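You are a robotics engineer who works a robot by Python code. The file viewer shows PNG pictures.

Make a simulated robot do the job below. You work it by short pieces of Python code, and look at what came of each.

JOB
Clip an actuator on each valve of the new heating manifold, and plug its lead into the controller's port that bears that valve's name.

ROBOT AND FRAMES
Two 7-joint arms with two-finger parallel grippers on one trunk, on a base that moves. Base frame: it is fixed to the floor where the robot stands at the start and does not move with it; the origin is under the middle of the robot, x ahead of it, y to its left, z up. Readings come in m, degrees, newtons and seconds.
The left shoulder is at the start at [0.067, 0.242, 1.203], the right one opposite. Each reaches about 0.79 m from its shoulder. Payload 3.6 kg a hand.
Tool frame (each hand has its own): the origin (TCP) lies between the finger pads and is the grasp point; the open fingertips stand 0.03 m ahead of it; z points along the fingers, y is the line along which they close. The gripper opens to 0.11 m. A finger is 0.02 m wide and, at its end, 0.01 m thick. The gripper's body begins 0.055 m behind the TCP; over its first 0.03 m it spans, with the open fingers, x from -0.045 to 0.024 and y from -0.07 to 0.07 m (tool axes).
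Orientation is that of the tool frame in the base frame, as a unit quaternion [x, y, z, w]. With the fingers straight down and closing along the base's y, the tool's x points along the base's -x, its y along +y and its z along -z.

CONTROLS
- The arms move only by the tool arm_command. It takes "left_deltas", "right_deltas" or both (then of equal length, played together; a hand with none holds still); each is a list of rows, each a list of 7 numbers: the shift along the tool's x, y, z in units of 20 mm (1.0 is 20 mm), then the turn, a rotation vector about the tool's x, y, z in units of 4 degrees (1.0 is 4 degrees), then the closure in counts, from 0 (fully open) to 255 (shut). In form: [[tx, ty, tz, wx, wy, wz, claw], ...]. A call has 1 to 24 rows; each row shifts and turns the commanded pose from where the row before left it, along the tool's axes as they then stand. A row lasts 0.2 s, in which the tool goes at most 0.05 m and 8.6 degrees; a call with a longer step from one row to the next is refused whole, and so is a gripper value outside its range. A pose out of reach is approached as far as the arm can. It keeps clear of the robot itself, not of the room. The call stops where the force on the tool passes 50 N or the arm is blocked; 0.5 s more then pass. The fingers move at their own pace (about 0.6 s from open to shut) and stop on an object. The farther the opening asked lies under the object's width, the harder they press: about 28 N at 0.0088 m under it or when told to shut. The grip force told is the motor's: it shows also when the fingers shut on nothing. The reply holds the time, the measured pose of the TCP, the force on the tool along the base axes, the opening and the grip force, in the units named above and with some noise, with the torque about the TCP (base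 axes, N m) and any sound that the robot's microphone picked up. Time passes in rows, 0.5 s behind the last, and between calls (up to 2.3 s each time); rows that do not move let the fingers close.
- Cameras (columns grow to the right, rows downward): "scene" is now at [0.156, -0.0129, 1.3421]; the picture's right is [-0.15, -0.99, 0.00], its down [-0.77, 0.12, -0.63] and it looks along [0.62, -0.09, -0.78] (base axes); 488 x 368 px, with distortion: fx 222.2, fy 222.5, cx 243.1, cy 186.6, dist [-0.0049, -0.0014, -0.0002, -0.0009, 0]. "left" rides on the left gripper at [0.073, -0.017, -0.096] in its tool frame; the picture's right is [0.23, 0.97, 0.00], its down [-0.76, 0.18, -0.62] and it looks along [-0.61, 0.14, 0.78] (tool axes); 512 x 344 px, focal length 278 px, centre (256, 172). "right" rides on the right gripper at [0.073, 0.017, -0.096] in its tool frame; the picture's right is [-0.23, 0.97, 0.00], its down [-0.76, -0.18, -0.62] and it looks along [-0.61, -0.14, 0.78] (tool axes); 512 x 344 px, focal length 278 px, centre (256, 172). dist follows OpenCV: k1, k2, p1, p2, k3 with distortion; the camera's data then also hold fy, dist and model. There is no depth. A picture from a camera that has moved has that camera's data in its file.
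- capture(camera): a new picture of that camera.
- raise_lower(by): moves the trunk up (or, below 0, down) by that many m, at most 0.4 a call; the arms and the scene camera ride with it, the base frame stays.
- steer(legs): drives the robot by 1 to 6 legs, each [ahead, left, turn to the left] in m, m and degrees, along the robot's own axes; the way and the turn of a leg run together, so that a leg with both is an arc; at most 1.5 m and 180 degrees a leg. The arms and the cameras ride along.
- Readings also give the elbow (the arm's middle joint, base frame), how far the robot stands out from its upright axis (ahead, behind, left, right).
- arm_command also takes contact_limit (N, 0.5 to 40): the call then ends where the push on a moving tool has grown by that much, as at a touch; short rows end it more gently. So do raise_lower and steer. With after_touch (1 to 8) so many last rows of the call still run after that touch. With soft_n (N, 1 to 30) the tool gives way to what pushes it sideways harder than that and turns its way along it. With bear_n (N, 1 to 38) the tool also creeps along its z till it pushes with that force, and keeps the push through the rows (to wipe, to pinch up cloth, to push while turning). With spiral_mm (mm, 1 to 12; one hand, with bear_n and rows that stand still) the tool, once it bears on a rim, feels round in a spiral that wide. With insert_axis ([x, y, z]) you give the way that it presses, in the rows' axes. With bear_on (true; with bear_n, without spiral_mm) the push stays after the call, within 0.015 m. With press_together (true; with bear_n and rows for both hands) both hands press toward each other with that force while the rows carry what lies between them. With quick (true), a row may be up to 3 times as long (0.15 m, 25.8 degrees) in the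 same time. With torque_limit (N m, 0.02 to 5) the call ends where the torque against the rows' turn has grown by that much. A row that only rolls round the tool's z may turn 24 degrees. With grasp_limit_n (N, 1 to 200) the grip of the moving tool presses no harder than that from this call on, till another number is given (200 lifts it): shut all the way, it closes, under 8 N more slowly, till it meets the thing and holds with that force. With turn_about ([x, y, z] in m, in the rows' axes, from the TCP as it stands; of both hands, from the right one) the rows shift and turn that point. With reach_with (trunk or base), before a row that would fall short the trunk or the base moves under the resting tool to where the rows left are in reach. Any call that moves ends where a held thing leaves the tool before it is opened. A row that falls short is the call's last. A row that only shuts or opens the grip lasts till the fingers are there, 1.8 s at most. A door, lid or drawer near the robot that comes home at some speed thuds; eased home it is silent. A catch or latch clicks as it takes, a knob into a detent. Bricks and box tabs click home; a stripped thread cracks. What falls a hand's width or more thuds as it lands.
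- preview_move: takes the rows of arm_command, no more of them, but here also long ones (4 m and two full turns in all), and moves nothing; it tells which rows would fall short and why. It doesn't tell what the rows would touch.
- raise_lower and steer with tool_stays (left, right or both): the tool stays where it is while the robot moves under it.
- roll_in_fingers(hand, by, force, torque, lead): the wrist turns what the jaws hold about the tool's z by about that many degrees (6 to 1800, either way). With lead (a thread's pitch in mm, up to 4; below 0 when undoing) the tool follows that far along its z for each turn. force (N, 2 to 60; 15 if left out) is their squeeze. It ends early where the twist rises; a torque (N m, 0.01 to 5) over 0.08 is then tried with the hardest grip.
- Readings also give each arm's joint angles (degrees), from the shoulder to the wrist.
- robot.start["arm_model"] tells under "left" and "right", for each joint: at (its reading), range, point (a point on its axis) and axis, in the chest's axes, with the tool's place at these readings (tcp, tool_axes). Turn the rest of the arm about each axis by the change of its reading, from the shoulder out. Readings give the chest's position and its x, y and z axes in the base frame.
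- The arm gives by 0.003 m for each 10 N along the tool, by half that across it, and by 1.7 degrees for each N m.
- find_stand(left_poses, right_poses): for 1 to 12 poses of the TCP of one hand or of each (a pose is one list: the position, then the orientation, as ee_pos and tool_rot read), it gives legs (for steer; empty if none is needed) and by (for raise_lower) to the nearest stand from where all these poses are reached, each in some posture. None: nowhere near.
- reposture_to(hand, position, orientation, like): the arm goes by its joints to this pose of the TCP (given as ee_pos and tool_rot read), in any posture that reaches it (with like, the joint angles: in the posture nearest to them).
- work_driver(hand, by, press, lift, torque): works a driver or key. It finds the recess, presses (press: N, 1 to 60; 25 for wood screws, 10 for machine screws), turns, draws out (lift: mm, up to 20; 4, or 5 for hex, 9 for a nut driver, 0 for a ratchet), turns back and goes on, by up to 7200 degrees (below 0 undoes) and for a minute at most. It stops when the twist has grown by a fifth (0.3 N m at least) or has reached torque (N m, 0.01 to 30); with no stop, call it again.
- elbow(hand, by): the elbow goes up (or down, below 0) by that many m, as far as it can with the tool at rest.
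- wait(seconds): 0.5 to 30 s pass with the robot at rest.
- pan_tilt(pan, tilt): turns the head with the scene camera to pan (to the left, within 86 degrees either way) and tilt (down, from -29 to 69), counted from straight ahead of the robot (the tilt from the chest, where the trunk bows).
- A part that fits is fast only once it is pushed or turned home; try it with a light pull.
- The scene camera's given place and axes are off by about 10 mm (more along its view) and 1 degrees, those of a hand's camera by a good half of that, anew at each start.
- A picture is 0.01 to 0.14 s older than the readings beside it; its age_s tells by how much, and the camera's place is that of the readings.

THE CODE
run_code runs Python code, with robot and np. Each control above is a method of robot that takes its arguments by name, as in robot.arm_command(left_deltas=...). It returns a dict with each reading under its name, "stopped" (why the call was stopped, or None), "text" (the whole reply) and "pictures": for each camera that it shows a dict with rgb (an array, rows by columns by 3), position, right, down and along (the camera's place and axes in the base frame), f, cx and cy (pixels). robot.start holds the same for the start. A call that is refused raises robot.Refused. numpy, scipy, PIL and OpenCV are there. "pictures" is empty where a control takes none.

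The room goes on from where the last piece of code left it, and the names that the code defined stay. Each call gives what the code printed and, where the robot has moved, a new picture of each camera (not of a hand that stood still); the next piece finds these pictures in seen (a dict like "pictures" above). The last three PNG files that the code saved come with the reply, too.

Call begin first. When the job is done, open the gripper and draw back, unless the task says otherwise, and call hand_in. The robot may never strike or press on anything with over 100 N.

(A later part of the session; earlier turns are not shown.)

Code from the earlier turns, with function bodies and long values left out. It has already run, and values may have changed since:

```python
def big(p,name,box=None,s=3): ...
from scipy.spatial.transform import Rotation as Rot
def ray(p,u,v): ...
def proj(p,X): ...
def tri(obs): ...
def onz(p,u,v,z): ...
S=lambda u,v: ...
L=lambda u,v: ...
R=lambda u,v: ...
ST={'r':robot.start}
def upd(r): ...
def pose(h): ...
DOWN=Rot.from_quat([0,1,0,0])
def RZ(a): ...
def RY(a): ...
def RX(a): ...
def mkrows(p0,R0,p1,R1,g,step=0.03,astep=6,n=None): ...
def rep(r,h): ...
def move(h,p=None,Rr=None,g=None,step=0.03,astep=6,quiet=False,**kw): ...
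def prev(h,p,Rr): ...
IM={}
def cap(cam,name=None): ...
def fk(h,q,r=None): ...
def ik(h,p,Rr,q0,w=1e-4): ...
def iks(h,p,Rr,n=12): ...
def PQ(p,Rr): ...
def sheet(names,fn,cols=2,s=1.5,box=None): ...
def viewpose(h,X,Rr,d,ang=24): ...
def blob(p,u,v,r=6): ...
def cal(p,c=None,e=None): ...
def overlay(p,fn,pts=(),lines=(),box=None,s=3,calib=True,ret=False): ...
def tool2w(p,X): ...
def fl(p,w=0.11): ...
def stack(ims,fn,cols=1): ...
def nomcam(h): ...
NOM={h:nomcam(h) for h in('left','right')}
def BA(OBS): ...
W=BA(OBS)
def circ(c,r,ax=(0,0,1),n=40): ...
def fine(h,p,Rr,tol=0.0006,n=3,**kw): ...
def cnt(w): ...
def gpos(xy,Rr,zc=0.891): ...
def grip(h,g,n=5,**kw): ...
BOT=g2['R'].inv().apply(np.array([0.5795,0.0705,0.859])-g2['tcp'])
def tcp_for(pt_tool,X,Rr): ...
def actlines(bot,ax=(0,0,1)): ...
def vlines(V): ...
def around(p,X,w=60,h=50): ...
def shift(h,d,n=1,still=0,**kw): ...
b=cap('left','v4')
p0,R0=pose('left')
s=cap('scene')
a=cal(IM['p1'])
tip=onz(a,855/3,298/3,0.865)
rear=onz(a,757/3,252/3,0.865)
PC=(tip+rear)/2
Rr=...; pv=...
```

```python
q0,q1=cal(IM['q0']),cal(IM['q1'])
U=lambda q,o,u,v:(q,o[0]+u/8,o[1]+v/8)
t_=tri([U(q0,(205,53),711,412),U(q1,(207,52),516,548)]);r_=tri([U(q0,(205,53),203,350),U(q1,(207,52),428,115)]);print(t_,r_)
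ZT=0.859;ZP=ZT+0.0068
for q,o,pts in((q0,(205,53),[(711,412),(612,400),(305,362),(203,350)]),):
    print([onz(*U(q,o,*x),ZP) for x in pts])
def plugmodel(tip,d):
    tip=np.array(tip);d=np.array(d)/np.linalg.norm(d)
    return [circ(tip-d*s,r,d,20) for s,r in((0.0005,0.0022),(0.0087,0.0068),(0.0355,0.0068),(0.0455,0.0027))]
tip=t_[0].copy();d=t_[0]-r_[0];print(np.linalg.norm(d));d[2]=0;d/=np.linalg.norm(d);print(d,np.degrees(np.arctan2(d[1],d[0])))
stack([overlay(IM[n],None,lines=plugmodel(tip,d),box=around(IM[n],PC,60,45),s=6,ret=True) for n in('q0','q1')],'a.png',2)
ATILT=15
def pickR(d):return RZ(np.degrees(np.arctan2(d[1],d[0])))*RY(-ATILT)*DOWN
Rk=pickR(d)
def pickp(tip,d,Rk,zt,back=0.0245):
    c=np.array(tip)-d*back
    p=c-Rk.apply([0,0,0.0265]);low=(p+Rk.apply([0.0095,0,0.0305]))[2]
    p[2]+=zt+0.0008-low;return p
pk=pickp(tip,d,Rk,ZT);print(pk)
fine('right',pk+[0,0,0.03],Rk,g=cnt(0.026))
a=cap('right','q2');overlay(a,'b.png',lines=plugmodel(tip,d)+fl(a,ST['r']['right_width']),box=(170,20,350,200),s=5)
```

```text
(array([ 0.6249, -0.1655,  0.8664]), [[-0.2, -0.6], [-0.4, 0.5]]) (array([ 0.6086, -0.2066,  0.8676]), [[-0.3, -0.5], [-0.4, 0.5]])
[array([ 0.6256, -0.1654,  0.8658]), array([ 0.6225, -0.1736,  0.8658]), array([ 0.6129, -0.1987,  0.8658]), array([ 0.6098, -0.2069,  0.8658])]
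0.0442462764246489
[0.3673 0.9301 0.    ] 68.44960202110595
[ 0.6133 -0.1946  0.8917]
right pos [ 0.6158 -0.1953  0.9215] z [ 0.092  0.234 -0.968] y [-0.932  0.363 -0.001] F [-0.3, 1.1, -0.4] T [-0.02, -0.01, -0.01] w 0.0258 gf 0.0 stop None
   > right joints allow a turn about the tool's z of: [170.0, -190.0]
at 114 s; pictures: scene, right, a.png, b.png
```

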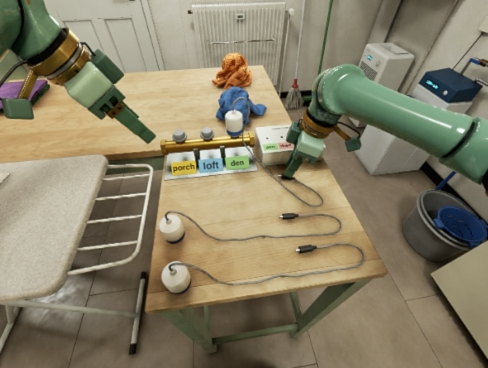

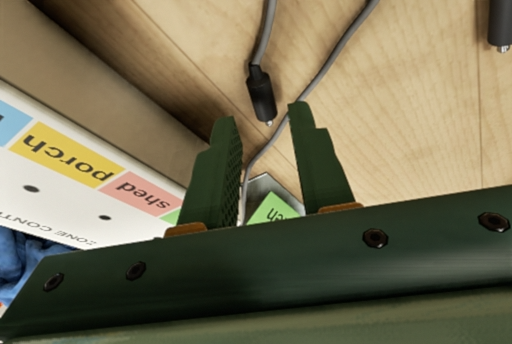

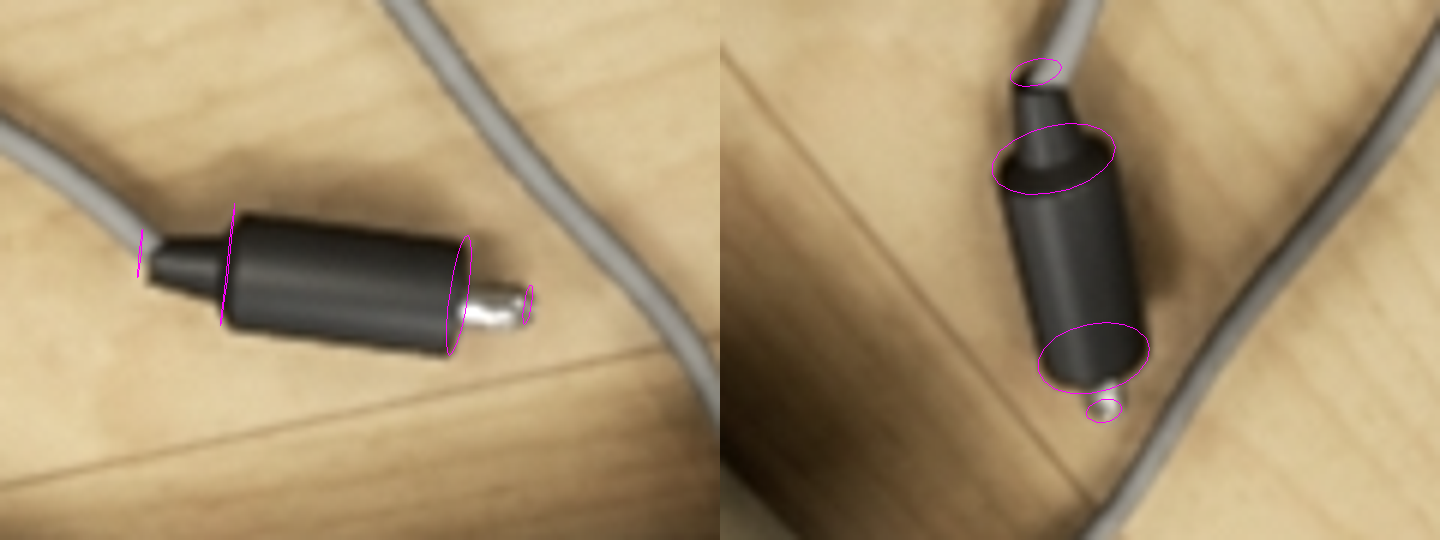

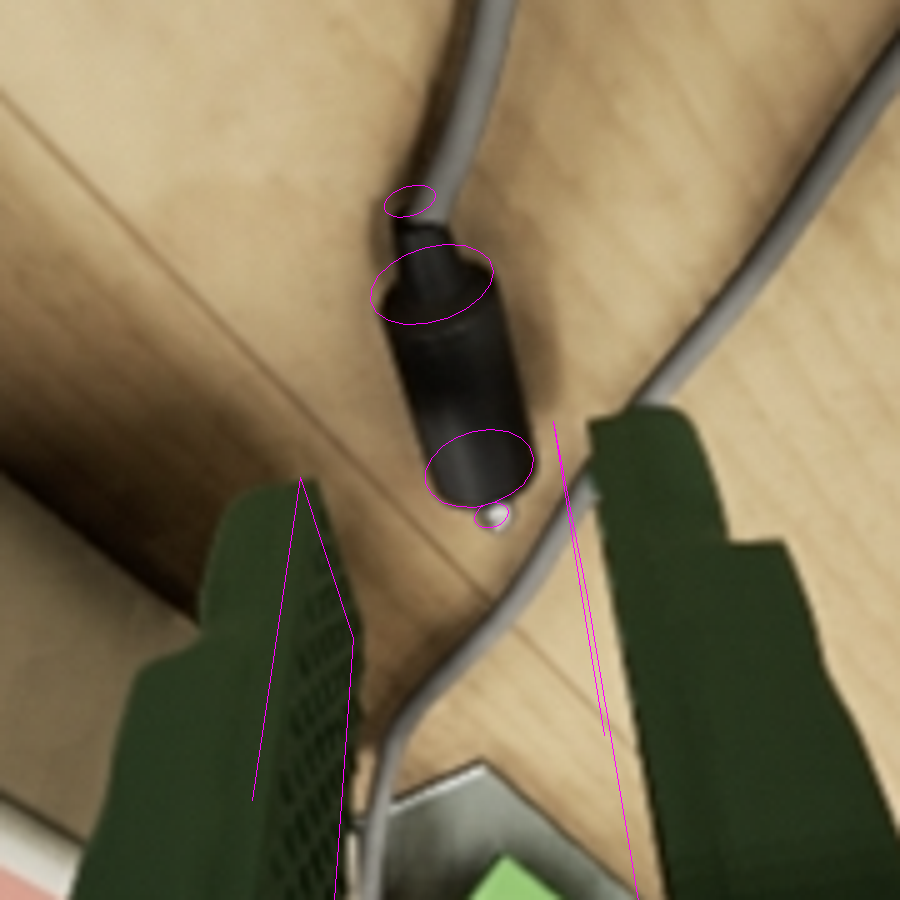

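```python
pk=pickp(tip,d,Rk,0.860)-Rk.apply([0,0.001,0])
fine('right',pk+[0,0,0.006],Rk,step=0.006)
r=move('right',pk-[0,0,0.005],Rk,step=0.001,contact_limit=2.5)
p0,R0=pose('right');print('lowest corner',p0+R0.apply([0.0095,0,0.0305]))
a=cap('right','q3');overlay(a,'b.png',lines=plugmodel(tip,d)+fl(a,ST['r']['right_width']),box=(170,20,350,200),s=5)
```

```text
right pos [ 0.6135 -0.1962  0.8983] z [ 0.1    0.241 -0.965] y [-0.931  0.365 -0.005] F [0.2, -0.4, 0.6] T [-0.01, 0.0, -0.05] w 0.0258 gf 0.0 stop None
   > right joints allow a turn about the tool's z of: [170.0, -190.0]
right pos [ 0.6147 -0.1937  0.8918] z [ 0.098  0.241 -0.966] y [-0.929  0.371 -0.001] F [-0.1, 0.3, 0.0] T [-0.02, 0.03, 0.01] w 0.0258 gf 0.0 stop stopped in row 8 (right hand): the force on the tool changed by as much as was asked; the commanded pose now lies on the row's line, as far along as the tool got
   > right joints allow a turn about the tool's z of: [170.0, -180.0]
   > stopped in row 8 (right hand): the force on the tool changed by as much as was asked; the commanded pose now lies on the row's line, as far along as the tool got
lowest corner [ 0.6143 -0.1949  0.8599]
at 119 s; pictures: scene, right, b.png
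```

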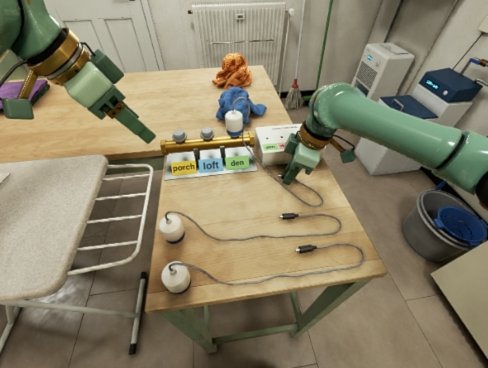

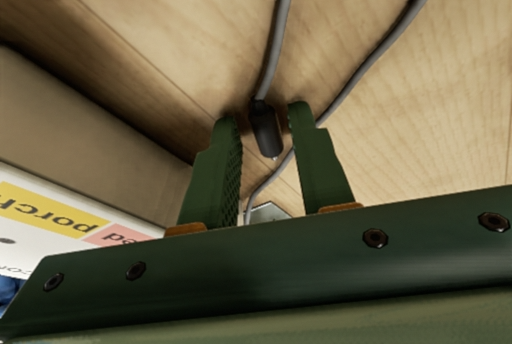

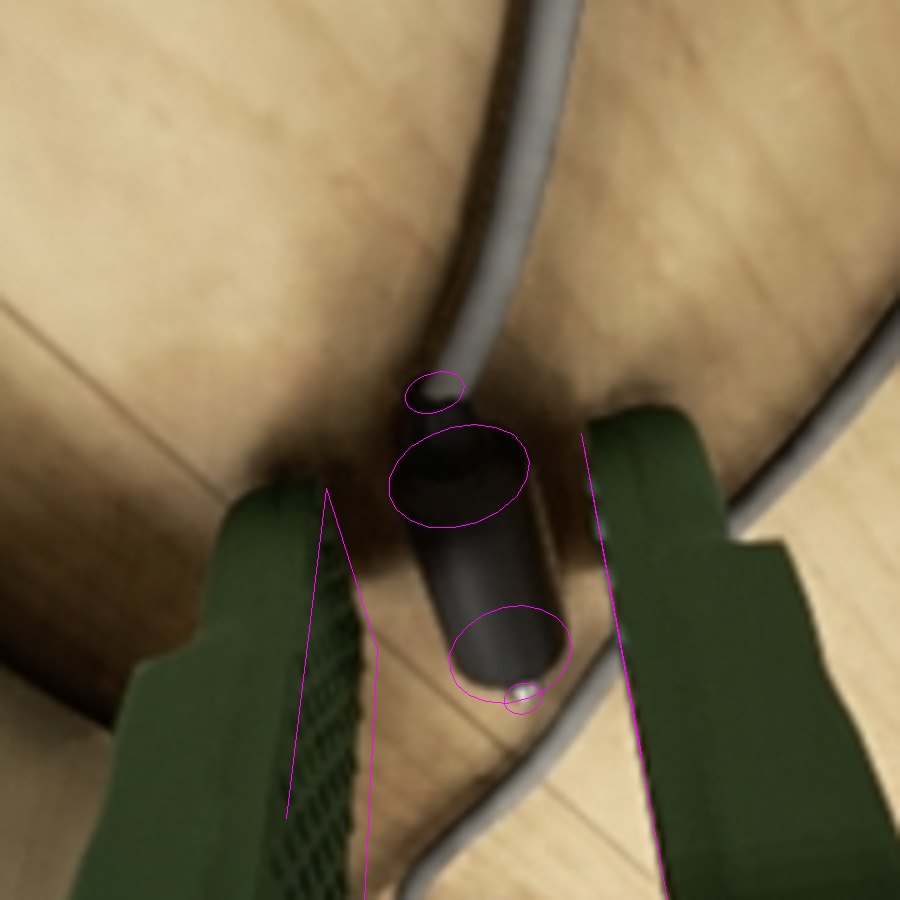

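```python
r=shift('right',[0,0,0.0007],1,still=1)
grip('right',255,5)
r=upd(robot.wait(seconds=0.5))
a=cap('right','q4')
print(list(robot.capture(camera='right').keys()))
print('cam in tool',a['R'].inv().apply(a['position']-a['tcp']),[a['R'].inv().apply(a[k]) for k in('right','down','along')])
r=shift('right',[0,0,0.03],6,still=3)
b=cap('right','q5')
sheet(['q4','q5'],'a.png',2,5,(190,40,340,200))
```

```text
right pos [ 0.6145 -0.1937  0.8918] z [ 0.098  0.241 -0.966] y [-0.929  0.371 -0.001] F [-0.5, -0.4, -0.2] T [-0.01, -0.04, 0.0] w 0.0258 gf 0.0 stop None
   > right joints allow a turn about the tool's z of: [170.0, -180.0]
right pos [ 0.6151 -0.1937  0.8922] z [ 0.098  0.241 -0.966] y [-0.929  0.371 -0.001] F [0.2, -0.9, -0.1] T [-0.01, 0.02, 0.0] w 0.0126 gf 27.7 stop None
   > right joints allow a turn about the tool's z of: [170.0, -180.0]
['stopped', 'text', 'taken', 'pictures']
cam in tool [ 0.0735  0.0168 -0.0963] [array([-0.2293,  0.9733,  0.0008]), array([-0.7606, -0.1788, -0.6242]), array([-0.6073, -0.1437,  0.7813])]
right pos [ 0.6148 -0.193   0.9221] z [ 0.098  0.241 -0.966] y [-0.929  0.371 -0.001] F [0.8, -0.8, -0.2] T [0.02, -0.01, -0.02] w 0.0126 gf 28.1 stop None
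   > right joints allow a turn about the tool's z of: [170.0, -190.0]
at 123 s; pictures: scene, right, a.png
```

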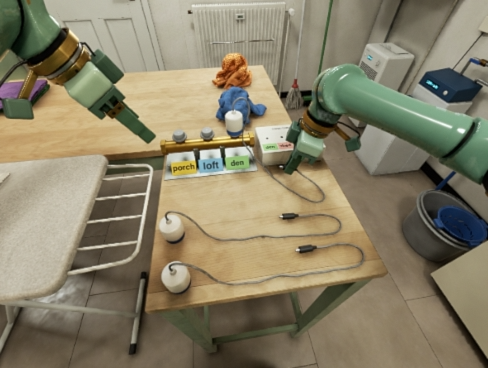

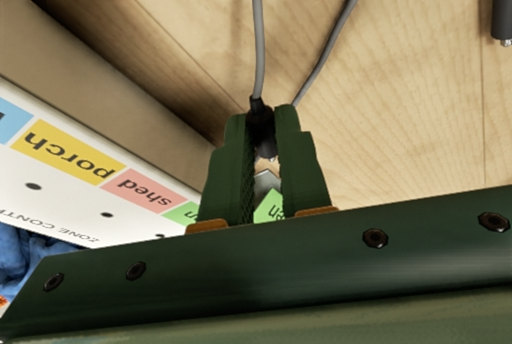

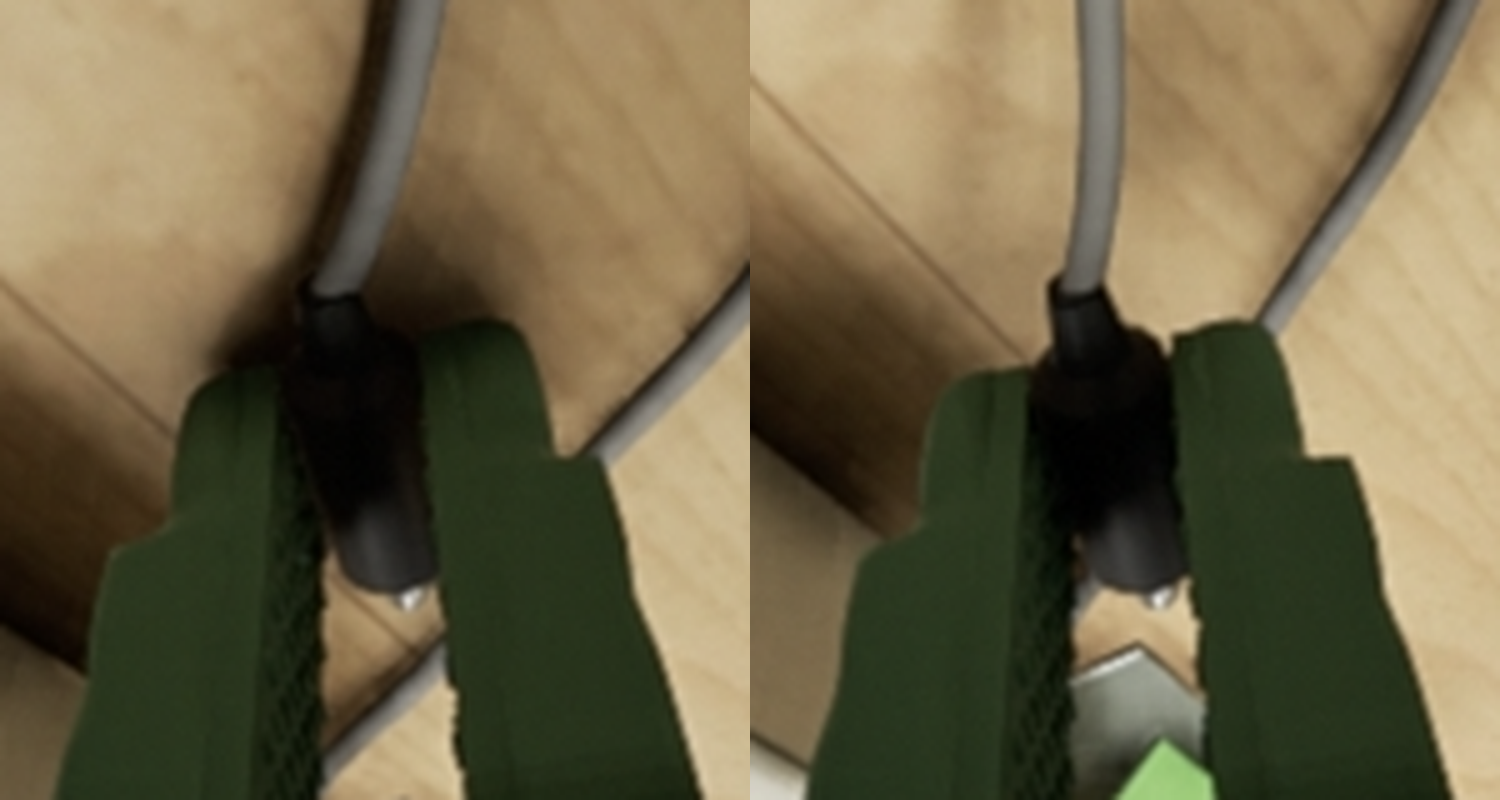

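```python
for h,sg in(('left',1),('right',-1)):
    M=Rot.from_matrix(np.array([[sg*0.2275,0.9738,0],[-0.7612,sg*0.178,-0.6238],[-0.6075,sg*0.1417,0.7817]]).T).as_matrix()
    NOM[h].update(right=M[:,0],down=M[:,1],along=M[:,2],position=np.array([0.0728,-sg*0.0169,-0.0962]))
def fixp(p):
    h=p['cam'];Mn=np.array([NOM[h][k] for k in('right','down','along')]).T;Mw=np.array([p[k] for k in('right','down','along')]).T
    p['R']=Rot.from_matrix(Mw@Mn.T);p['tcp']=p['position']-p['R'].apply(NOM[h]['position']);return p
def cap(cam,name=None):
    r=robot.capture(camera=cam);p=dict(r['pictures'][cam]);p['cam']=cam
    if cam!='scene':fixp(p)
    if name:IM[name]=p
    return p
def settle(t=0.5):return upd(robot.wait(seconds=t))
a=fixp(IM['q4']);print(a['tcp'])
tw=onz(cal(a),190+408/5,40+603/5,0.8667);TIP=a['R'].inv().apply(tw-a['tcp']);print(tw,TIP)
DT=a['R'].inv().apply(d);print(DT)
Ri=RZ(180)*RY(90-ATILT)*DOWN;print(Ri.apply(DT))
move('right',[0.62,-0.20,0.985],step=0.012,quiet=True)
pm=np.array([0.64,-0.19,0.985])
prev('right',pm,Ri)
p0,R0=pose('right');rv=(Ri*R0.inv()).as_rotvec();q=ST['r']['right_joint angles']
for s_ in np.linspace(0,1,6):
    Rs=Rot.from_rotvec(rv*s_)*R0;o=ik('right',p0+(pm-p0)*s_,Rs,q);q=o[0];print(np.round(q),round(o[3]),Rs.apply([0,0,1]),Rs.apply([1,0,0]),o[4])
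```

```text
[ 0.6152 -0.1945  0.8921]
[ 0.627  -0.1662  0.8667] [-0.023  -0.0004  0.0325]
[-0.9655  0.0064  0.2603]
[ 0.0016 -0.0064 -1.    ]
every row is in reach
[  93.   42.  -75.   90.  123. -105.   11.] 41 [ 0.0978  0.241  -0.9656] [-0.3582 -0.8967 -0.2601] [ 0.3849 -0.431   1.1196]
[  99.   41.  -83.   97.  111. -106.    2.] 47 [ 0.2585  0.0026 -0.966 ] [-0.044  -0.9989 -0.0145] [ 0.3928 -0.4217  1.1403]
[ 100.   39.  -88.  106.   95. -109.   -6.] 38 [ 0.4704 -0.1646 -0.8669] [ 0.2184 -0.9302  0.2951] [ 0.3962 -0.4168  1.141 ]
[  94.   40.  -87.  114.   75. -112.  -19.] 30 [ 0.6884 -0.2251 -0.6895] [ 0.3733 -0.705   0.603 ] [ 0.3926 -0.4198  1.1154]
[  71.   41.  -69.  120.   45. -110.  -51.] 24 [ 0.8662 -0.1661 -0.4713] [ 0.3878 -0.3713  0.8436] [ 0.3625 -0.4244  1.0267]
[ 58.  45. -62. 122.  18. -85. -83.] 22 [ 0.9659 -0.     -0.2588] [0.2588 0.     0.9659] [ 0.3228 -0.4434  0.9927]
at 125 s; pictures: scene, right
```

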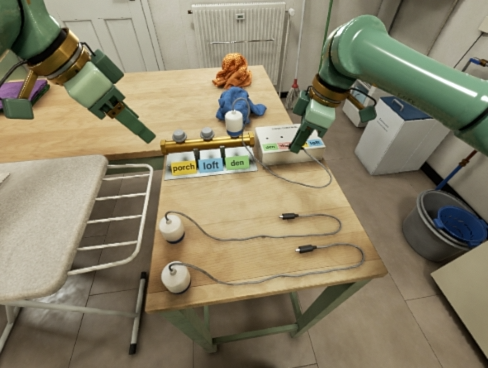

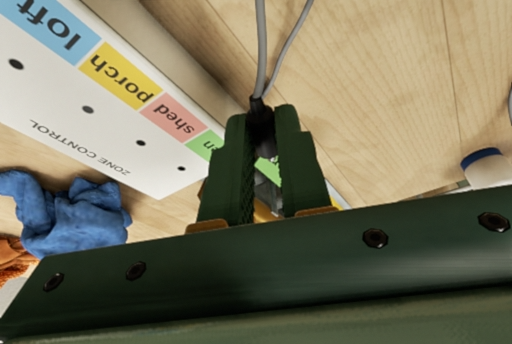

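```python
r=move('right',pm,Ri,astep=4);r=settle();print(r['right_joint angles'],r['right_elbow'])
s=cap('scene');big(s,'b.png',(140,70,420,290),4)
```

```text
right pos [ 0.6405 -0.1906  0.9828] z [ 0.964 -0.001 -0.268] y [-0.002 -1.    -0.001] F [0.3, -0.6, -1.4] T [0.0, 0.01, 0.03] w 0.0126 gf 28.4 stop None
   > right joints allow a turn about the tool's z of: [310.0, -150.0]
[89.3, 48.5, -98.7, 122.2, 23.1, -87.8, -57.6] [0.361, -0.4586, 1.0952]
at 133 s; pictures: scene, right, b.png
```

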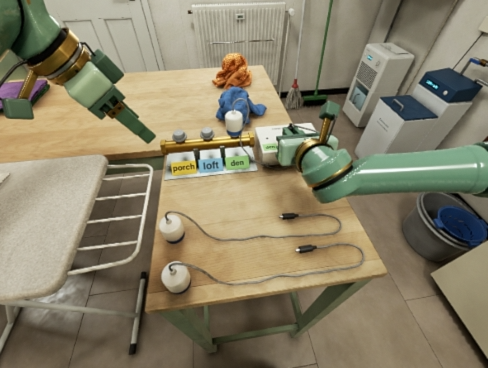

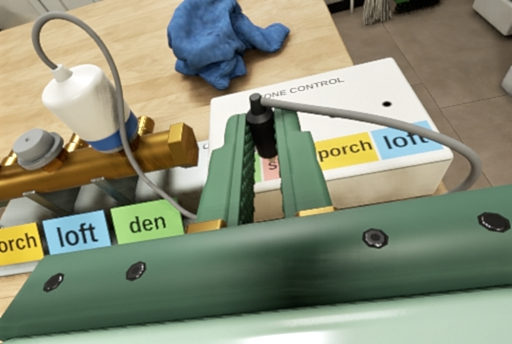

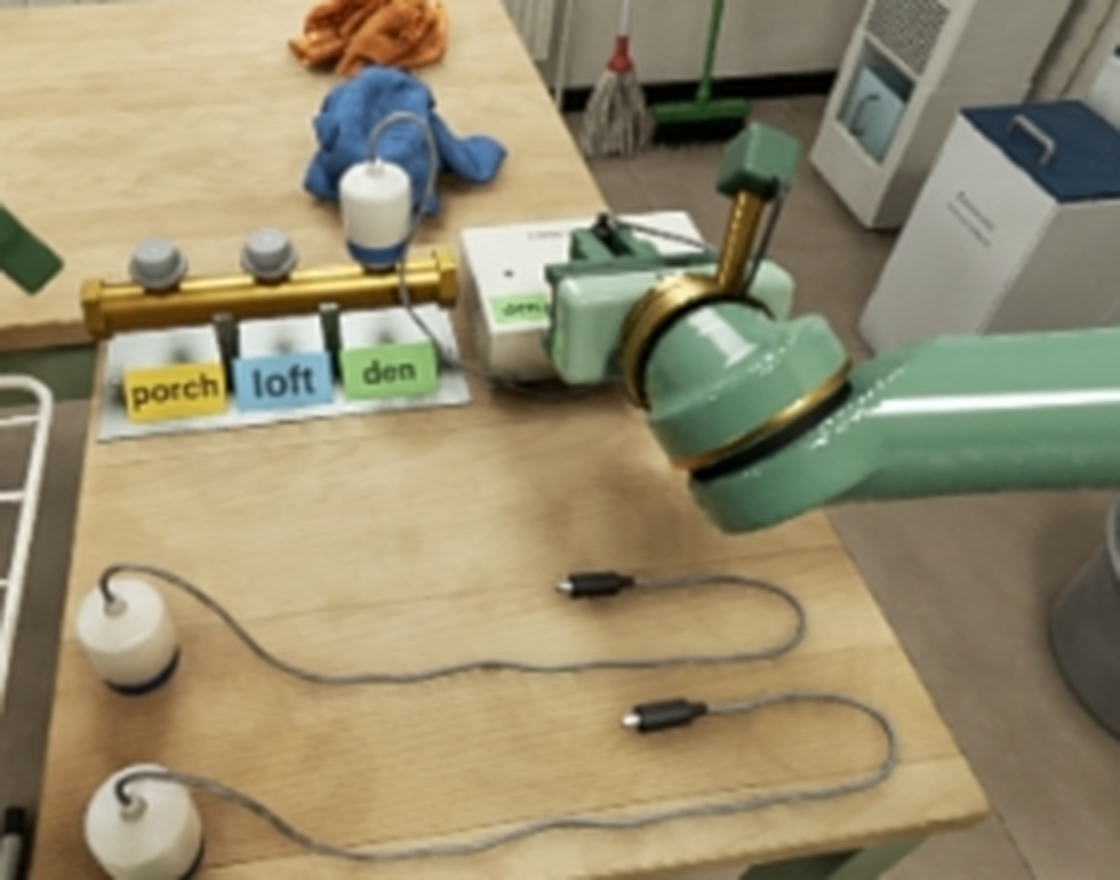

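```python
Rl=RZ(-95)*RY(-50)*DOWN
pl=np.array([0.58,0.06,1.04]);prev('left',pl,Rl)
move('left',pl,Rl,g=0);r=settle()
a=cap('left','w1')
_,_,pts=fk('right',r['right_joint angles']);wc=pts[5];print(wc)
overlay(a,'a.png',pts=[wc,wc-[0,0,0.05],wc-[0,0,0.1]],box=(0,0,512,250),s=3)
```

```text
every row is in reach
left pos [0.5793 0.0599 1.0399] z [-0.062 -0.762 -0.644] y [ 0.996 -0.086  0.006] F [-0.9, -0.2, -0.8] T [-0.02, -0.01, 0.0] w 0.11 gf 0.1 stop None
   > left joints allow a turn about the tool's z of: [200.0, -220.0]
[ 0.4564 -0.1894  1.0347]
at 136 s; pictures: scene, left, a.png
```

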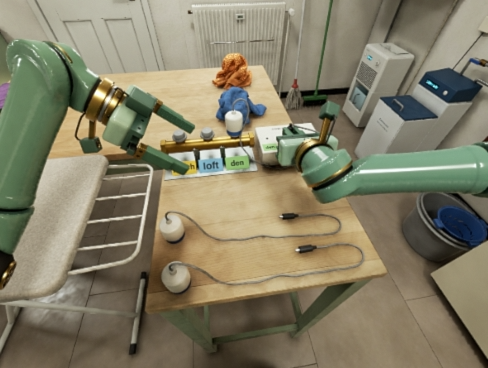

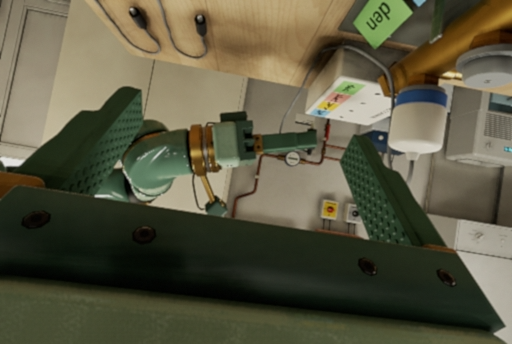

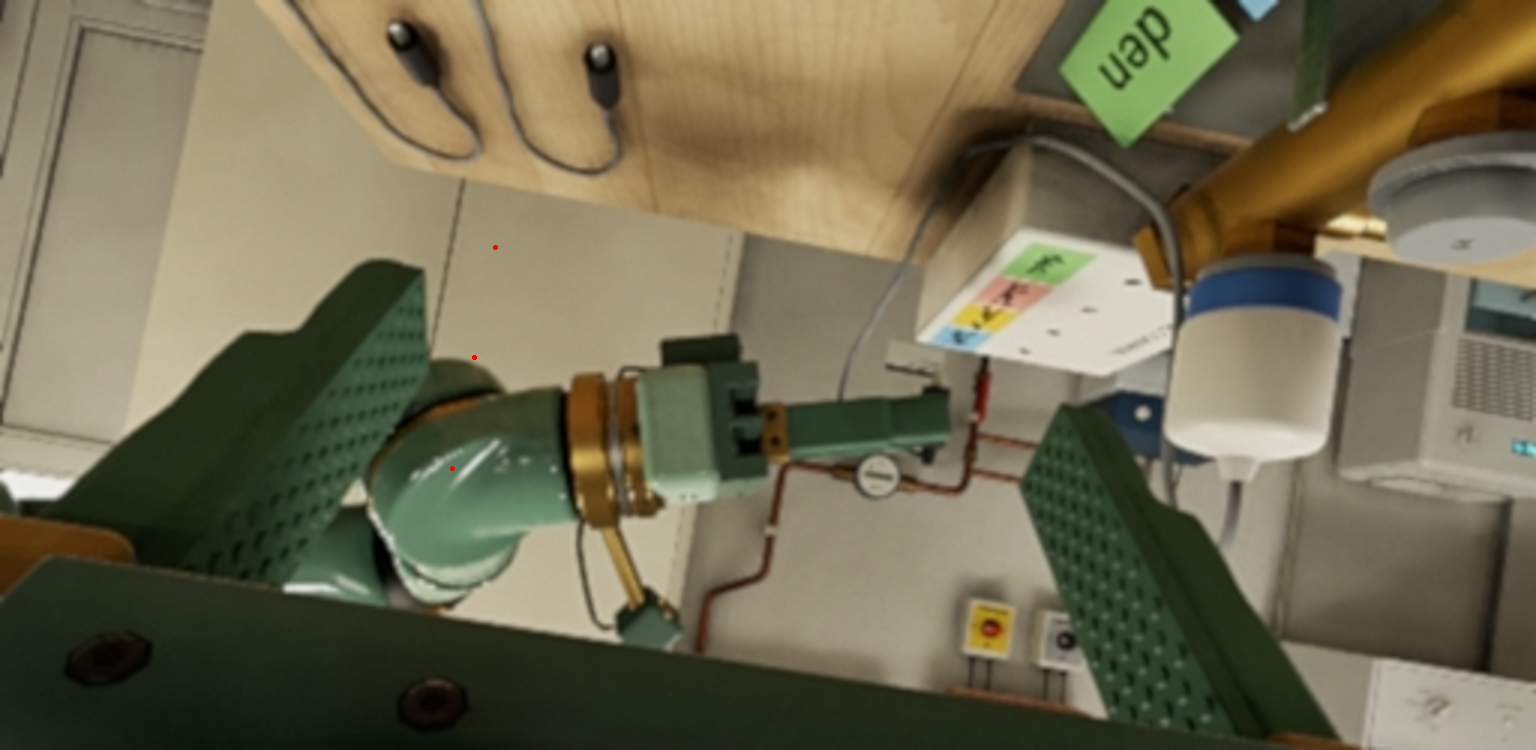

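```python
def fine(h,p,Rr,tol=0.0006,n=3,**kw):
    p=np.array(p);r=move(h,p,Rr,quiet=True,**kw)
    for i in range(n):
        if r['stopped']:break
        r=settle();q,Rq=pose(h)
        if np.linalg.norm(q-p)<tol and np.degrees((Rq.inv()*Rr).magnitude())<0.3:break
        if i<n-1:r=move(h,p,Rr,quiet=True,**kw)
    rep(r,h);return r
Pd=W['Pden']
move('right',tcp_for(TIP,Pd+[0,0,0.04],Ri),Ri,step=0.01,quiet=True)
fine('right',tcp_for(TIP,Pd+[0,0,0.010],Ri),Ri,step=0.006)
Rl=RZ(-58)*RY(-48)*DOWN;pl=viewpose('left',Pd,Rl,0.31,21);print(pl)
move('left',pl,Rl,g=255);settle()
a=cap('right','i1');b=cap('left','i2')
tw=tool2w(a,TIP);print(tw)
stack([overlay(p,None,pts=l,box=around(p,Pd+[0,0,0.008],36,36),s=10,ret=True) for p in(a,b) for l in([],[tw,Pd])],'a.png',2)
print([[int(x) for x in around(p,Pd+[0,0,0.008],36,36)] for p in(a,b)])
```

```text
right pos [ 0.7059 -0.1582  0.9489] z [ 0.967  0.004 -0.255] y [ 0.004 -1.     0.001] F [0.3, 0.9, -0.5] T [0.01, -0.03, 0.03] w 0.0126 gf 27.7 stop None
[ 0.6417 -0.012   1.0106]
left pos [ 0.6398 -0.0126  1.0132] z [ 0.384 -0.639 -0.667] y [ 0.853  0.521 -0.009] F [-0.5, 1.4, 0.3] T [0.04, 0.06, -0.02] w 0.0 gf 21.3 stop None
   > left joints allow a turn about the tool's z of: [190.0, -160.0]
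[ 0.7317 -0.1573  0.9187]
[[232, 126, 304, 198], [212, 54, 284, 126]]
at 144 s; pictures: scene, right, left, a.png
```

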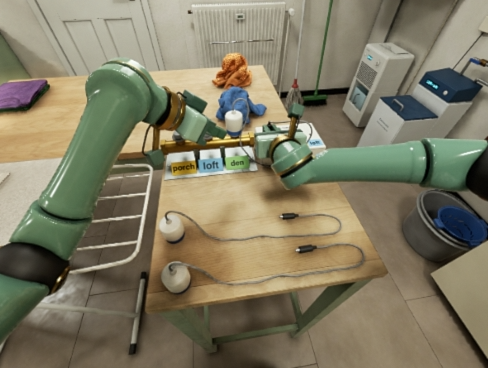

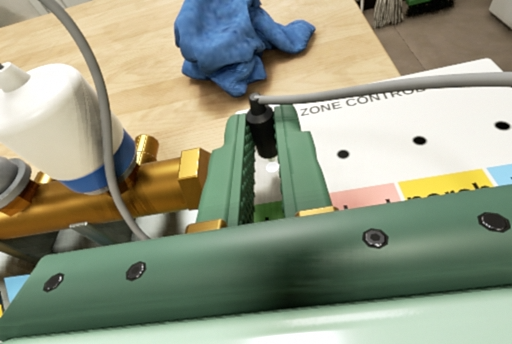

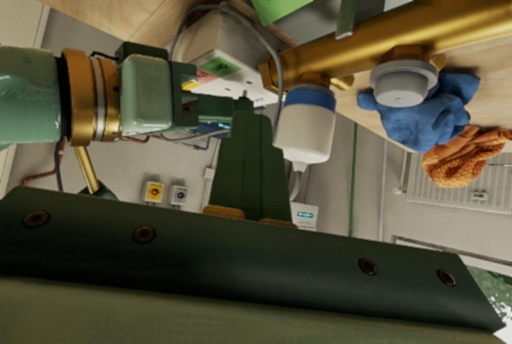

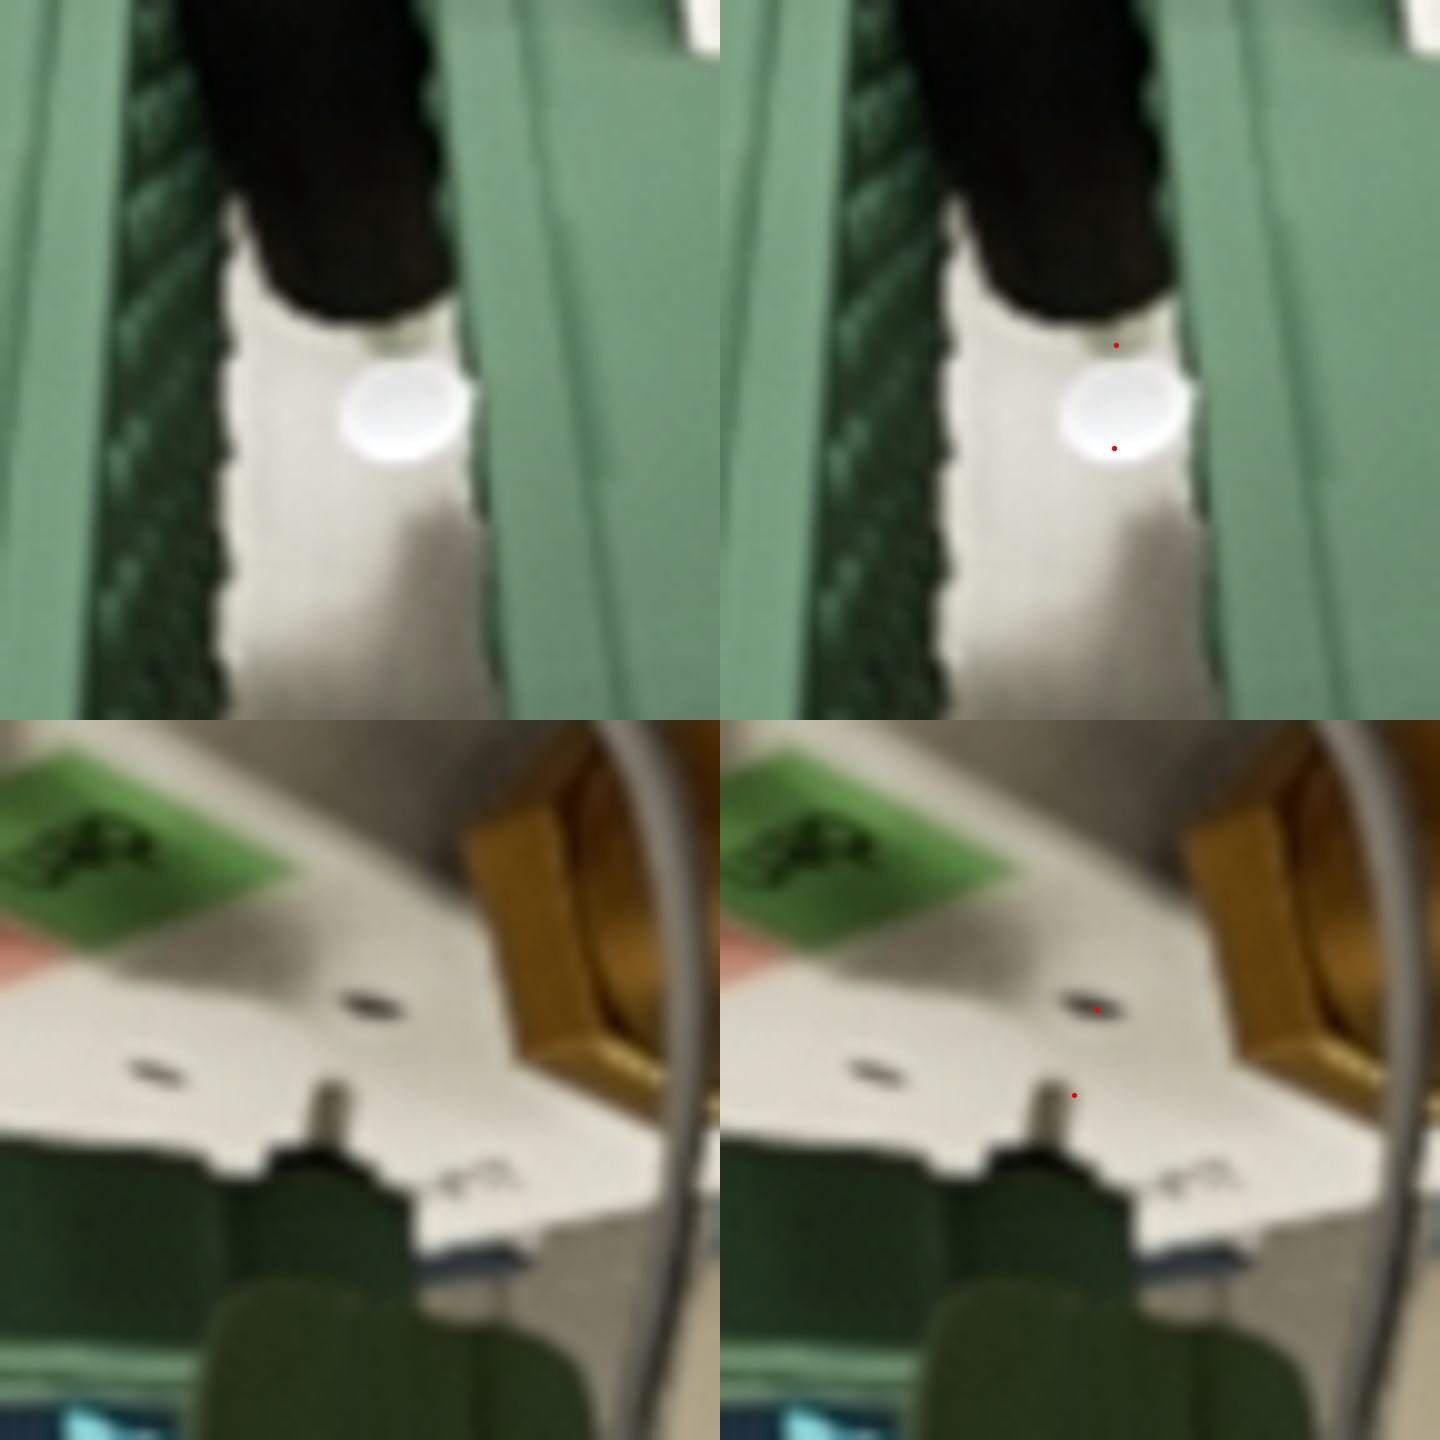

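```python
def reltip(obs,Pw):
    # obs: (picture, hole px, tip px); each camera is slid so that the hole fits
    o2=[]
    for p,h,t in obs:
        q=cal(p);o,dd=ray(q,*h);v=Pw-o;q['position']=o+(v-dd*(v@dd));o2.append((q,t[0],t[1]))
    X,e=tri(o2);return X-Pw,e
a,b=IM['i1'],IM['i2']
off,e=reltip([(a,(232+40.5,126+41.1),(232+39.6,126+34.3)),(b,(212+37.1,54+28.7),(212+33.3,54+36.5))],Pd);print(off,e)
tgt=a['tcp']+np.array([-off[0],-off[1],0.004-off[2]])
fine('right',tgt,Ri,tol=0.0005,step=0.003)
a=cap('right','i3');b=cap('left','i4')
print(a['tcp']-tgt)
stack([overlay(p,None,box=around(p,Pd+[0,0,0.008],30,30),s=12,ret=True) for p in(a,b)],'a.png',2)
print([[int(x) for x in around(p,Pd+[0,0,0.008],30,30)] for p in(a,b)])
```

```text
[-0.0024 -0.0009  0.0095] [[-0.0, -0.0], [-0.0, -0.0]]
right pos [ 0.7078 -0.1585  0.9456] z [ 0.966 -0.006 -0.258] y [-0.006 -1.     0.001] F [-0.1, -0.4, 0.0] T [0.01, 0.01, -0.02] w 0.0126 gf 28.0 stop None
[ 0.0016 -0.0016  0.0014]
[[236, 134, 296, 194], [218, 60, 278, 120]]
at 148 s; pictures: scene, right, a.png
```

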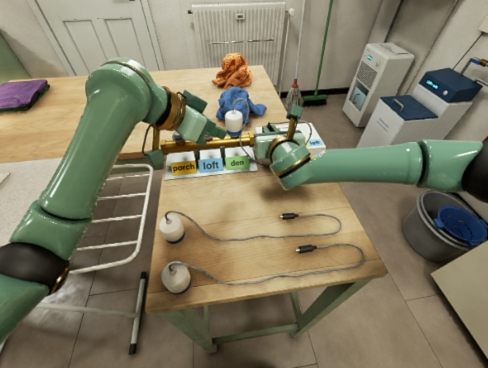

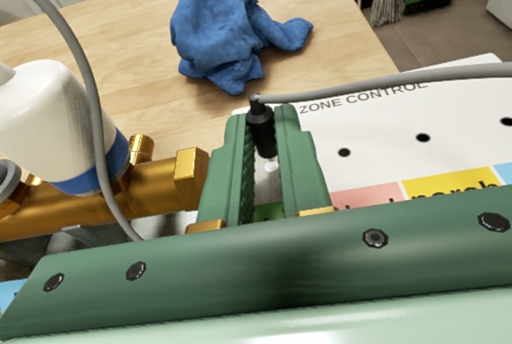

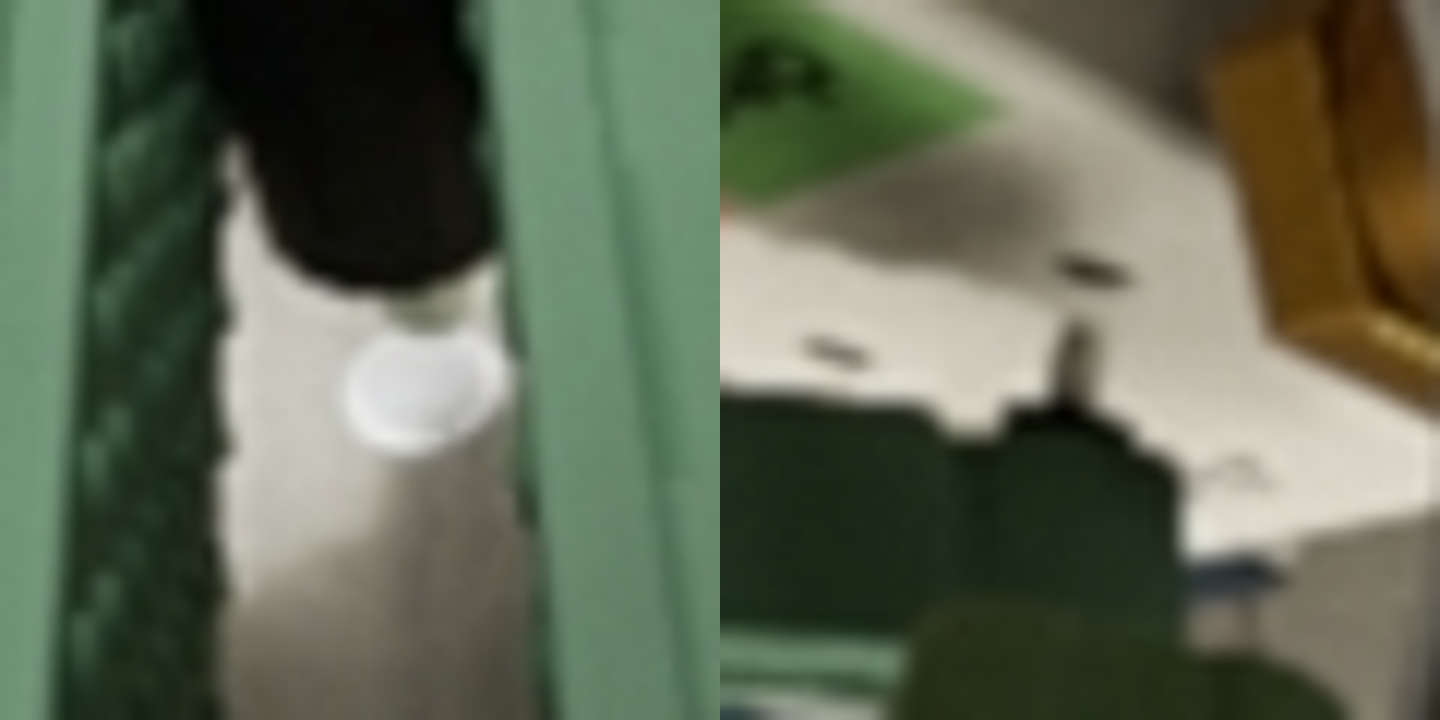

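```python
for i in range(4):
    r=settle();a=cap('right','i3')
    print(pose('right')[0],a['tcp'],np.round(a['R'].apply([0,0,1]),4),blob(a,344.5,152.5,8),r['chest position'],r['right_joint angles'])
b=cap('left','i4')
stack([overlay(p,None,box=bx,s=12,ret=True) for p,bx in((a,(236,134,296,194)),(b,(218,60,278,120)))],'a.png',2)
```

```text
[ 0.7078 -0.1584  0.9456] [ 0.7101 -0.1583  0.9451] [ 0.9665 -0.0054 -0.2566] (np.float64(344.46455493898725), np.float64(152.46344374404106)) [0.1172, -0.0008, 1.1475] [87.1, 36.3, -99.8, 101.7, 17.2, -78.0, -58.0]
[ 0.7078 -0.1585  0.9457] [ 0.7101 -0.1583  0.9451] [ 0.9665 -0.0054 -0.2566] (np.float64(344.4314247895737), np.float64(152.51369467825145)) [0.1172, -0.0008, 1.1475] [87.1, 36.3, -99.8, 101.7, 17.2, -78.0, -58.0]
[ 0.7078 -0.1585  0.9457] [ 0.7101 -0.1584  0.9451] [ 0.9665 -0.0054 -0.2566] (np.float64(344.3892115384615), np.float64(152.53255769230768)) [0.1172, -0.0008, 1.1475] [87.1, 36.3, -99.8, 101.7, 17.2, -78.0, -58.0]
[ 0.7078 -0.1585  0.9456] [ 0.7101 -0.1584  0.9451] [ 0.9665 -0.0054 -0.2566] (np.float64(344.38502151501876), np.float64(152.51026047423412)) [0.1172, -0.0008, 1.1475] [87.1, 36.3, -99.8, 101.7, 17.2, -78.0, -58.0]
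at 150 s; pictures: scene, a.png
```

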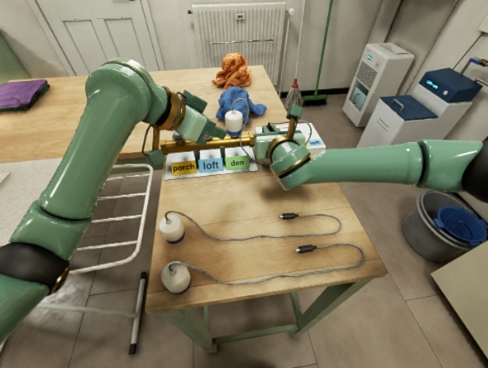

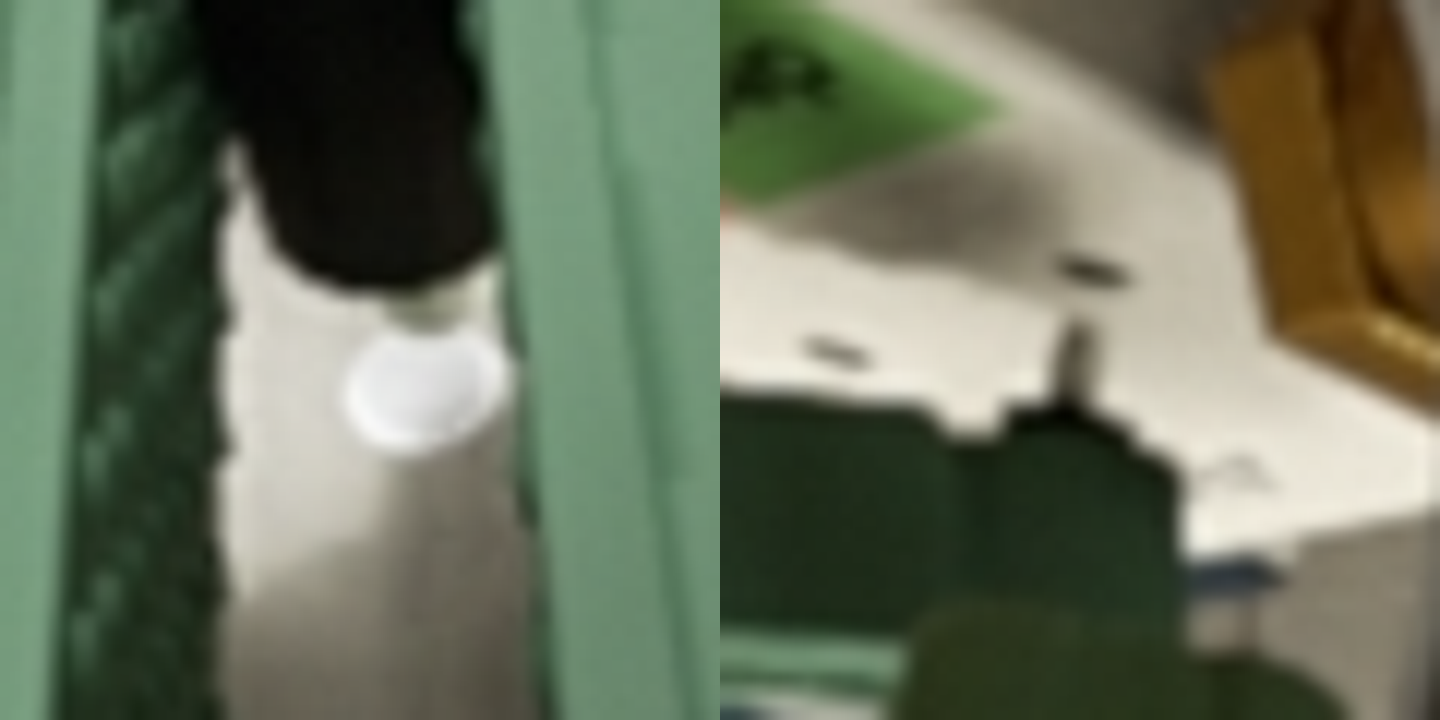

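```python
off,e=reltip([(a,(236+426/12,134+391/12),(271.6,160.3)),(b,(218+372/12,60+272/12),(218+360/12,60+320/12))],Pd);print(off,e)
r=shift('right',[-off[0],-off[1],0.0025-off[2]],2,still=3)
a=cap('right','i3');b=cap('left','i4');print(a['tcp'])
ims=[overlay(p,None,box=bx,s=12,ret=True) for p,bx in((a,(236,134,296,194)),(b,(218,60,278,120)))]
stack(ims,'a.png',2)
```

```text
[ 0.0007 -0.001   0.0043] [[0.2, 0.5], [0.2, 0.3]]
right pos [ 0.708  -0.1559  0.9451] z [ 0.966 -0.006 -0.258] y [-0.006 -1.     0.001] F [0.0, -0.6, 0.1] T [0.02, 0.01, 0.0] w 0.0126 gf 27.8 stop None
   > right joints allow a turn about the tool's z of: [280.0, -150.0]
[ 0.7093 -0.1556  0.9449]
at 151 s; pictures: scene, a.png
```

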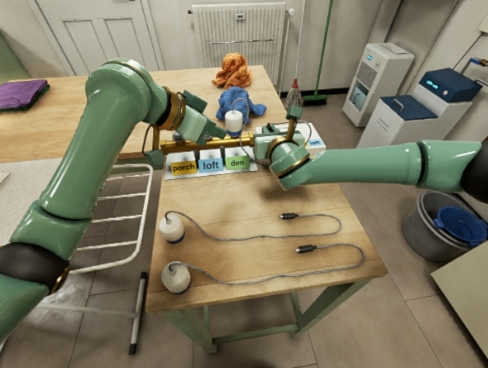

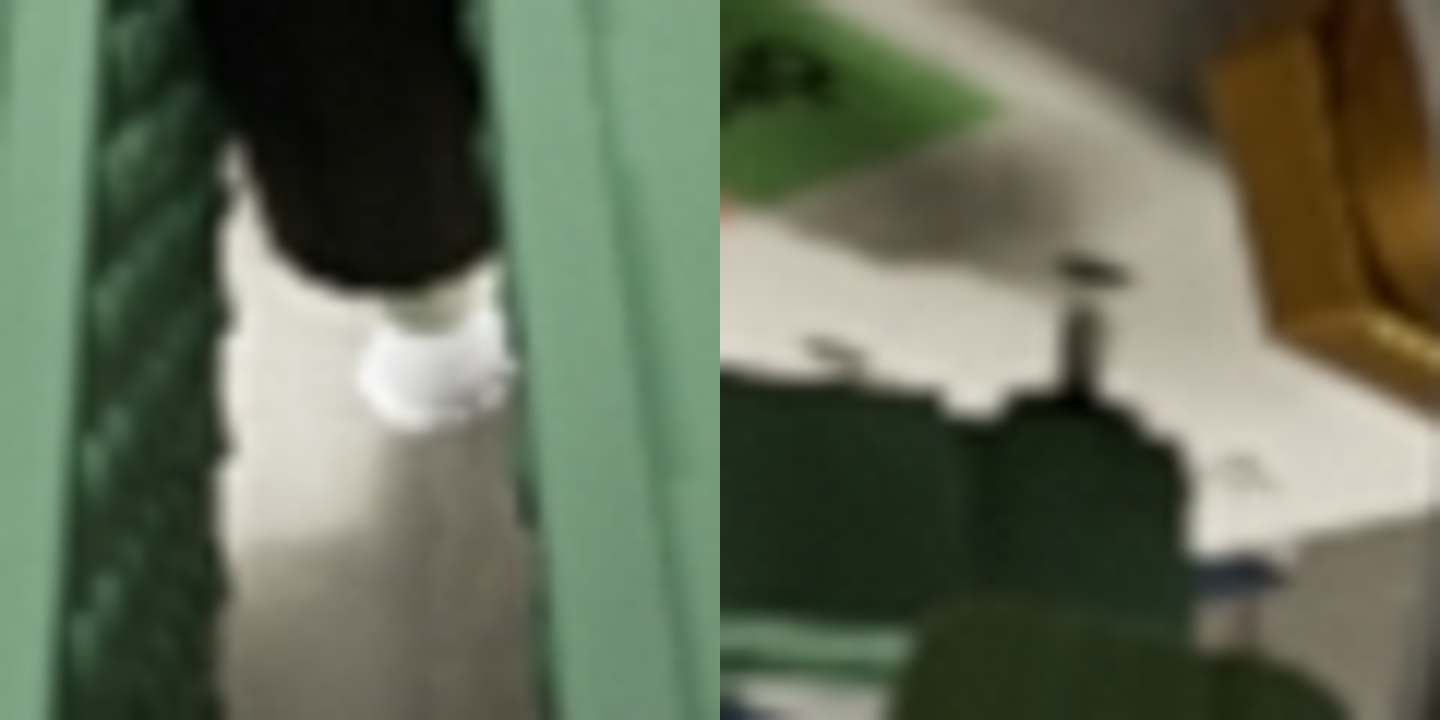

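```python
r=shift('right',[0,0,-0.012],16,contact_limit=4)
a=cap('right','i3');b=cap('left','i4');print(a['tcp'])
ims=[overlay(p,None,box=bx,s=12,ret=True) for p,bx in((a,(236,124,296,184)),(b,(218,60,278,120)))]
stack(ims,'a.png',2)
```

```text
right pos [ 0.708  -0.1559  0.9416] z [ 0.966 -0.006 -0.259] y [-0.006 -1.     0.001] F [-0.3, 0.1, 0.5] T [0.0, 0.02, -0.01] w 0.0126 gf 27.6 stop stopped in row 7 (right hand): the force on the tool changed by as much as was asked; the commanded pose now lies on the row's line, as far along as the tool got
   > right joints allow a turn about the tool's z of: [280.0, -150.0]
   > stopped in row 7 (right hand): the force on the tool changed by as much as was asked; the commanded pose now lies on the row's line, as far along as the tool got
[ 0.7074 -0.1565  0.9417]
at 153 s; pictures: scene, a.png
```

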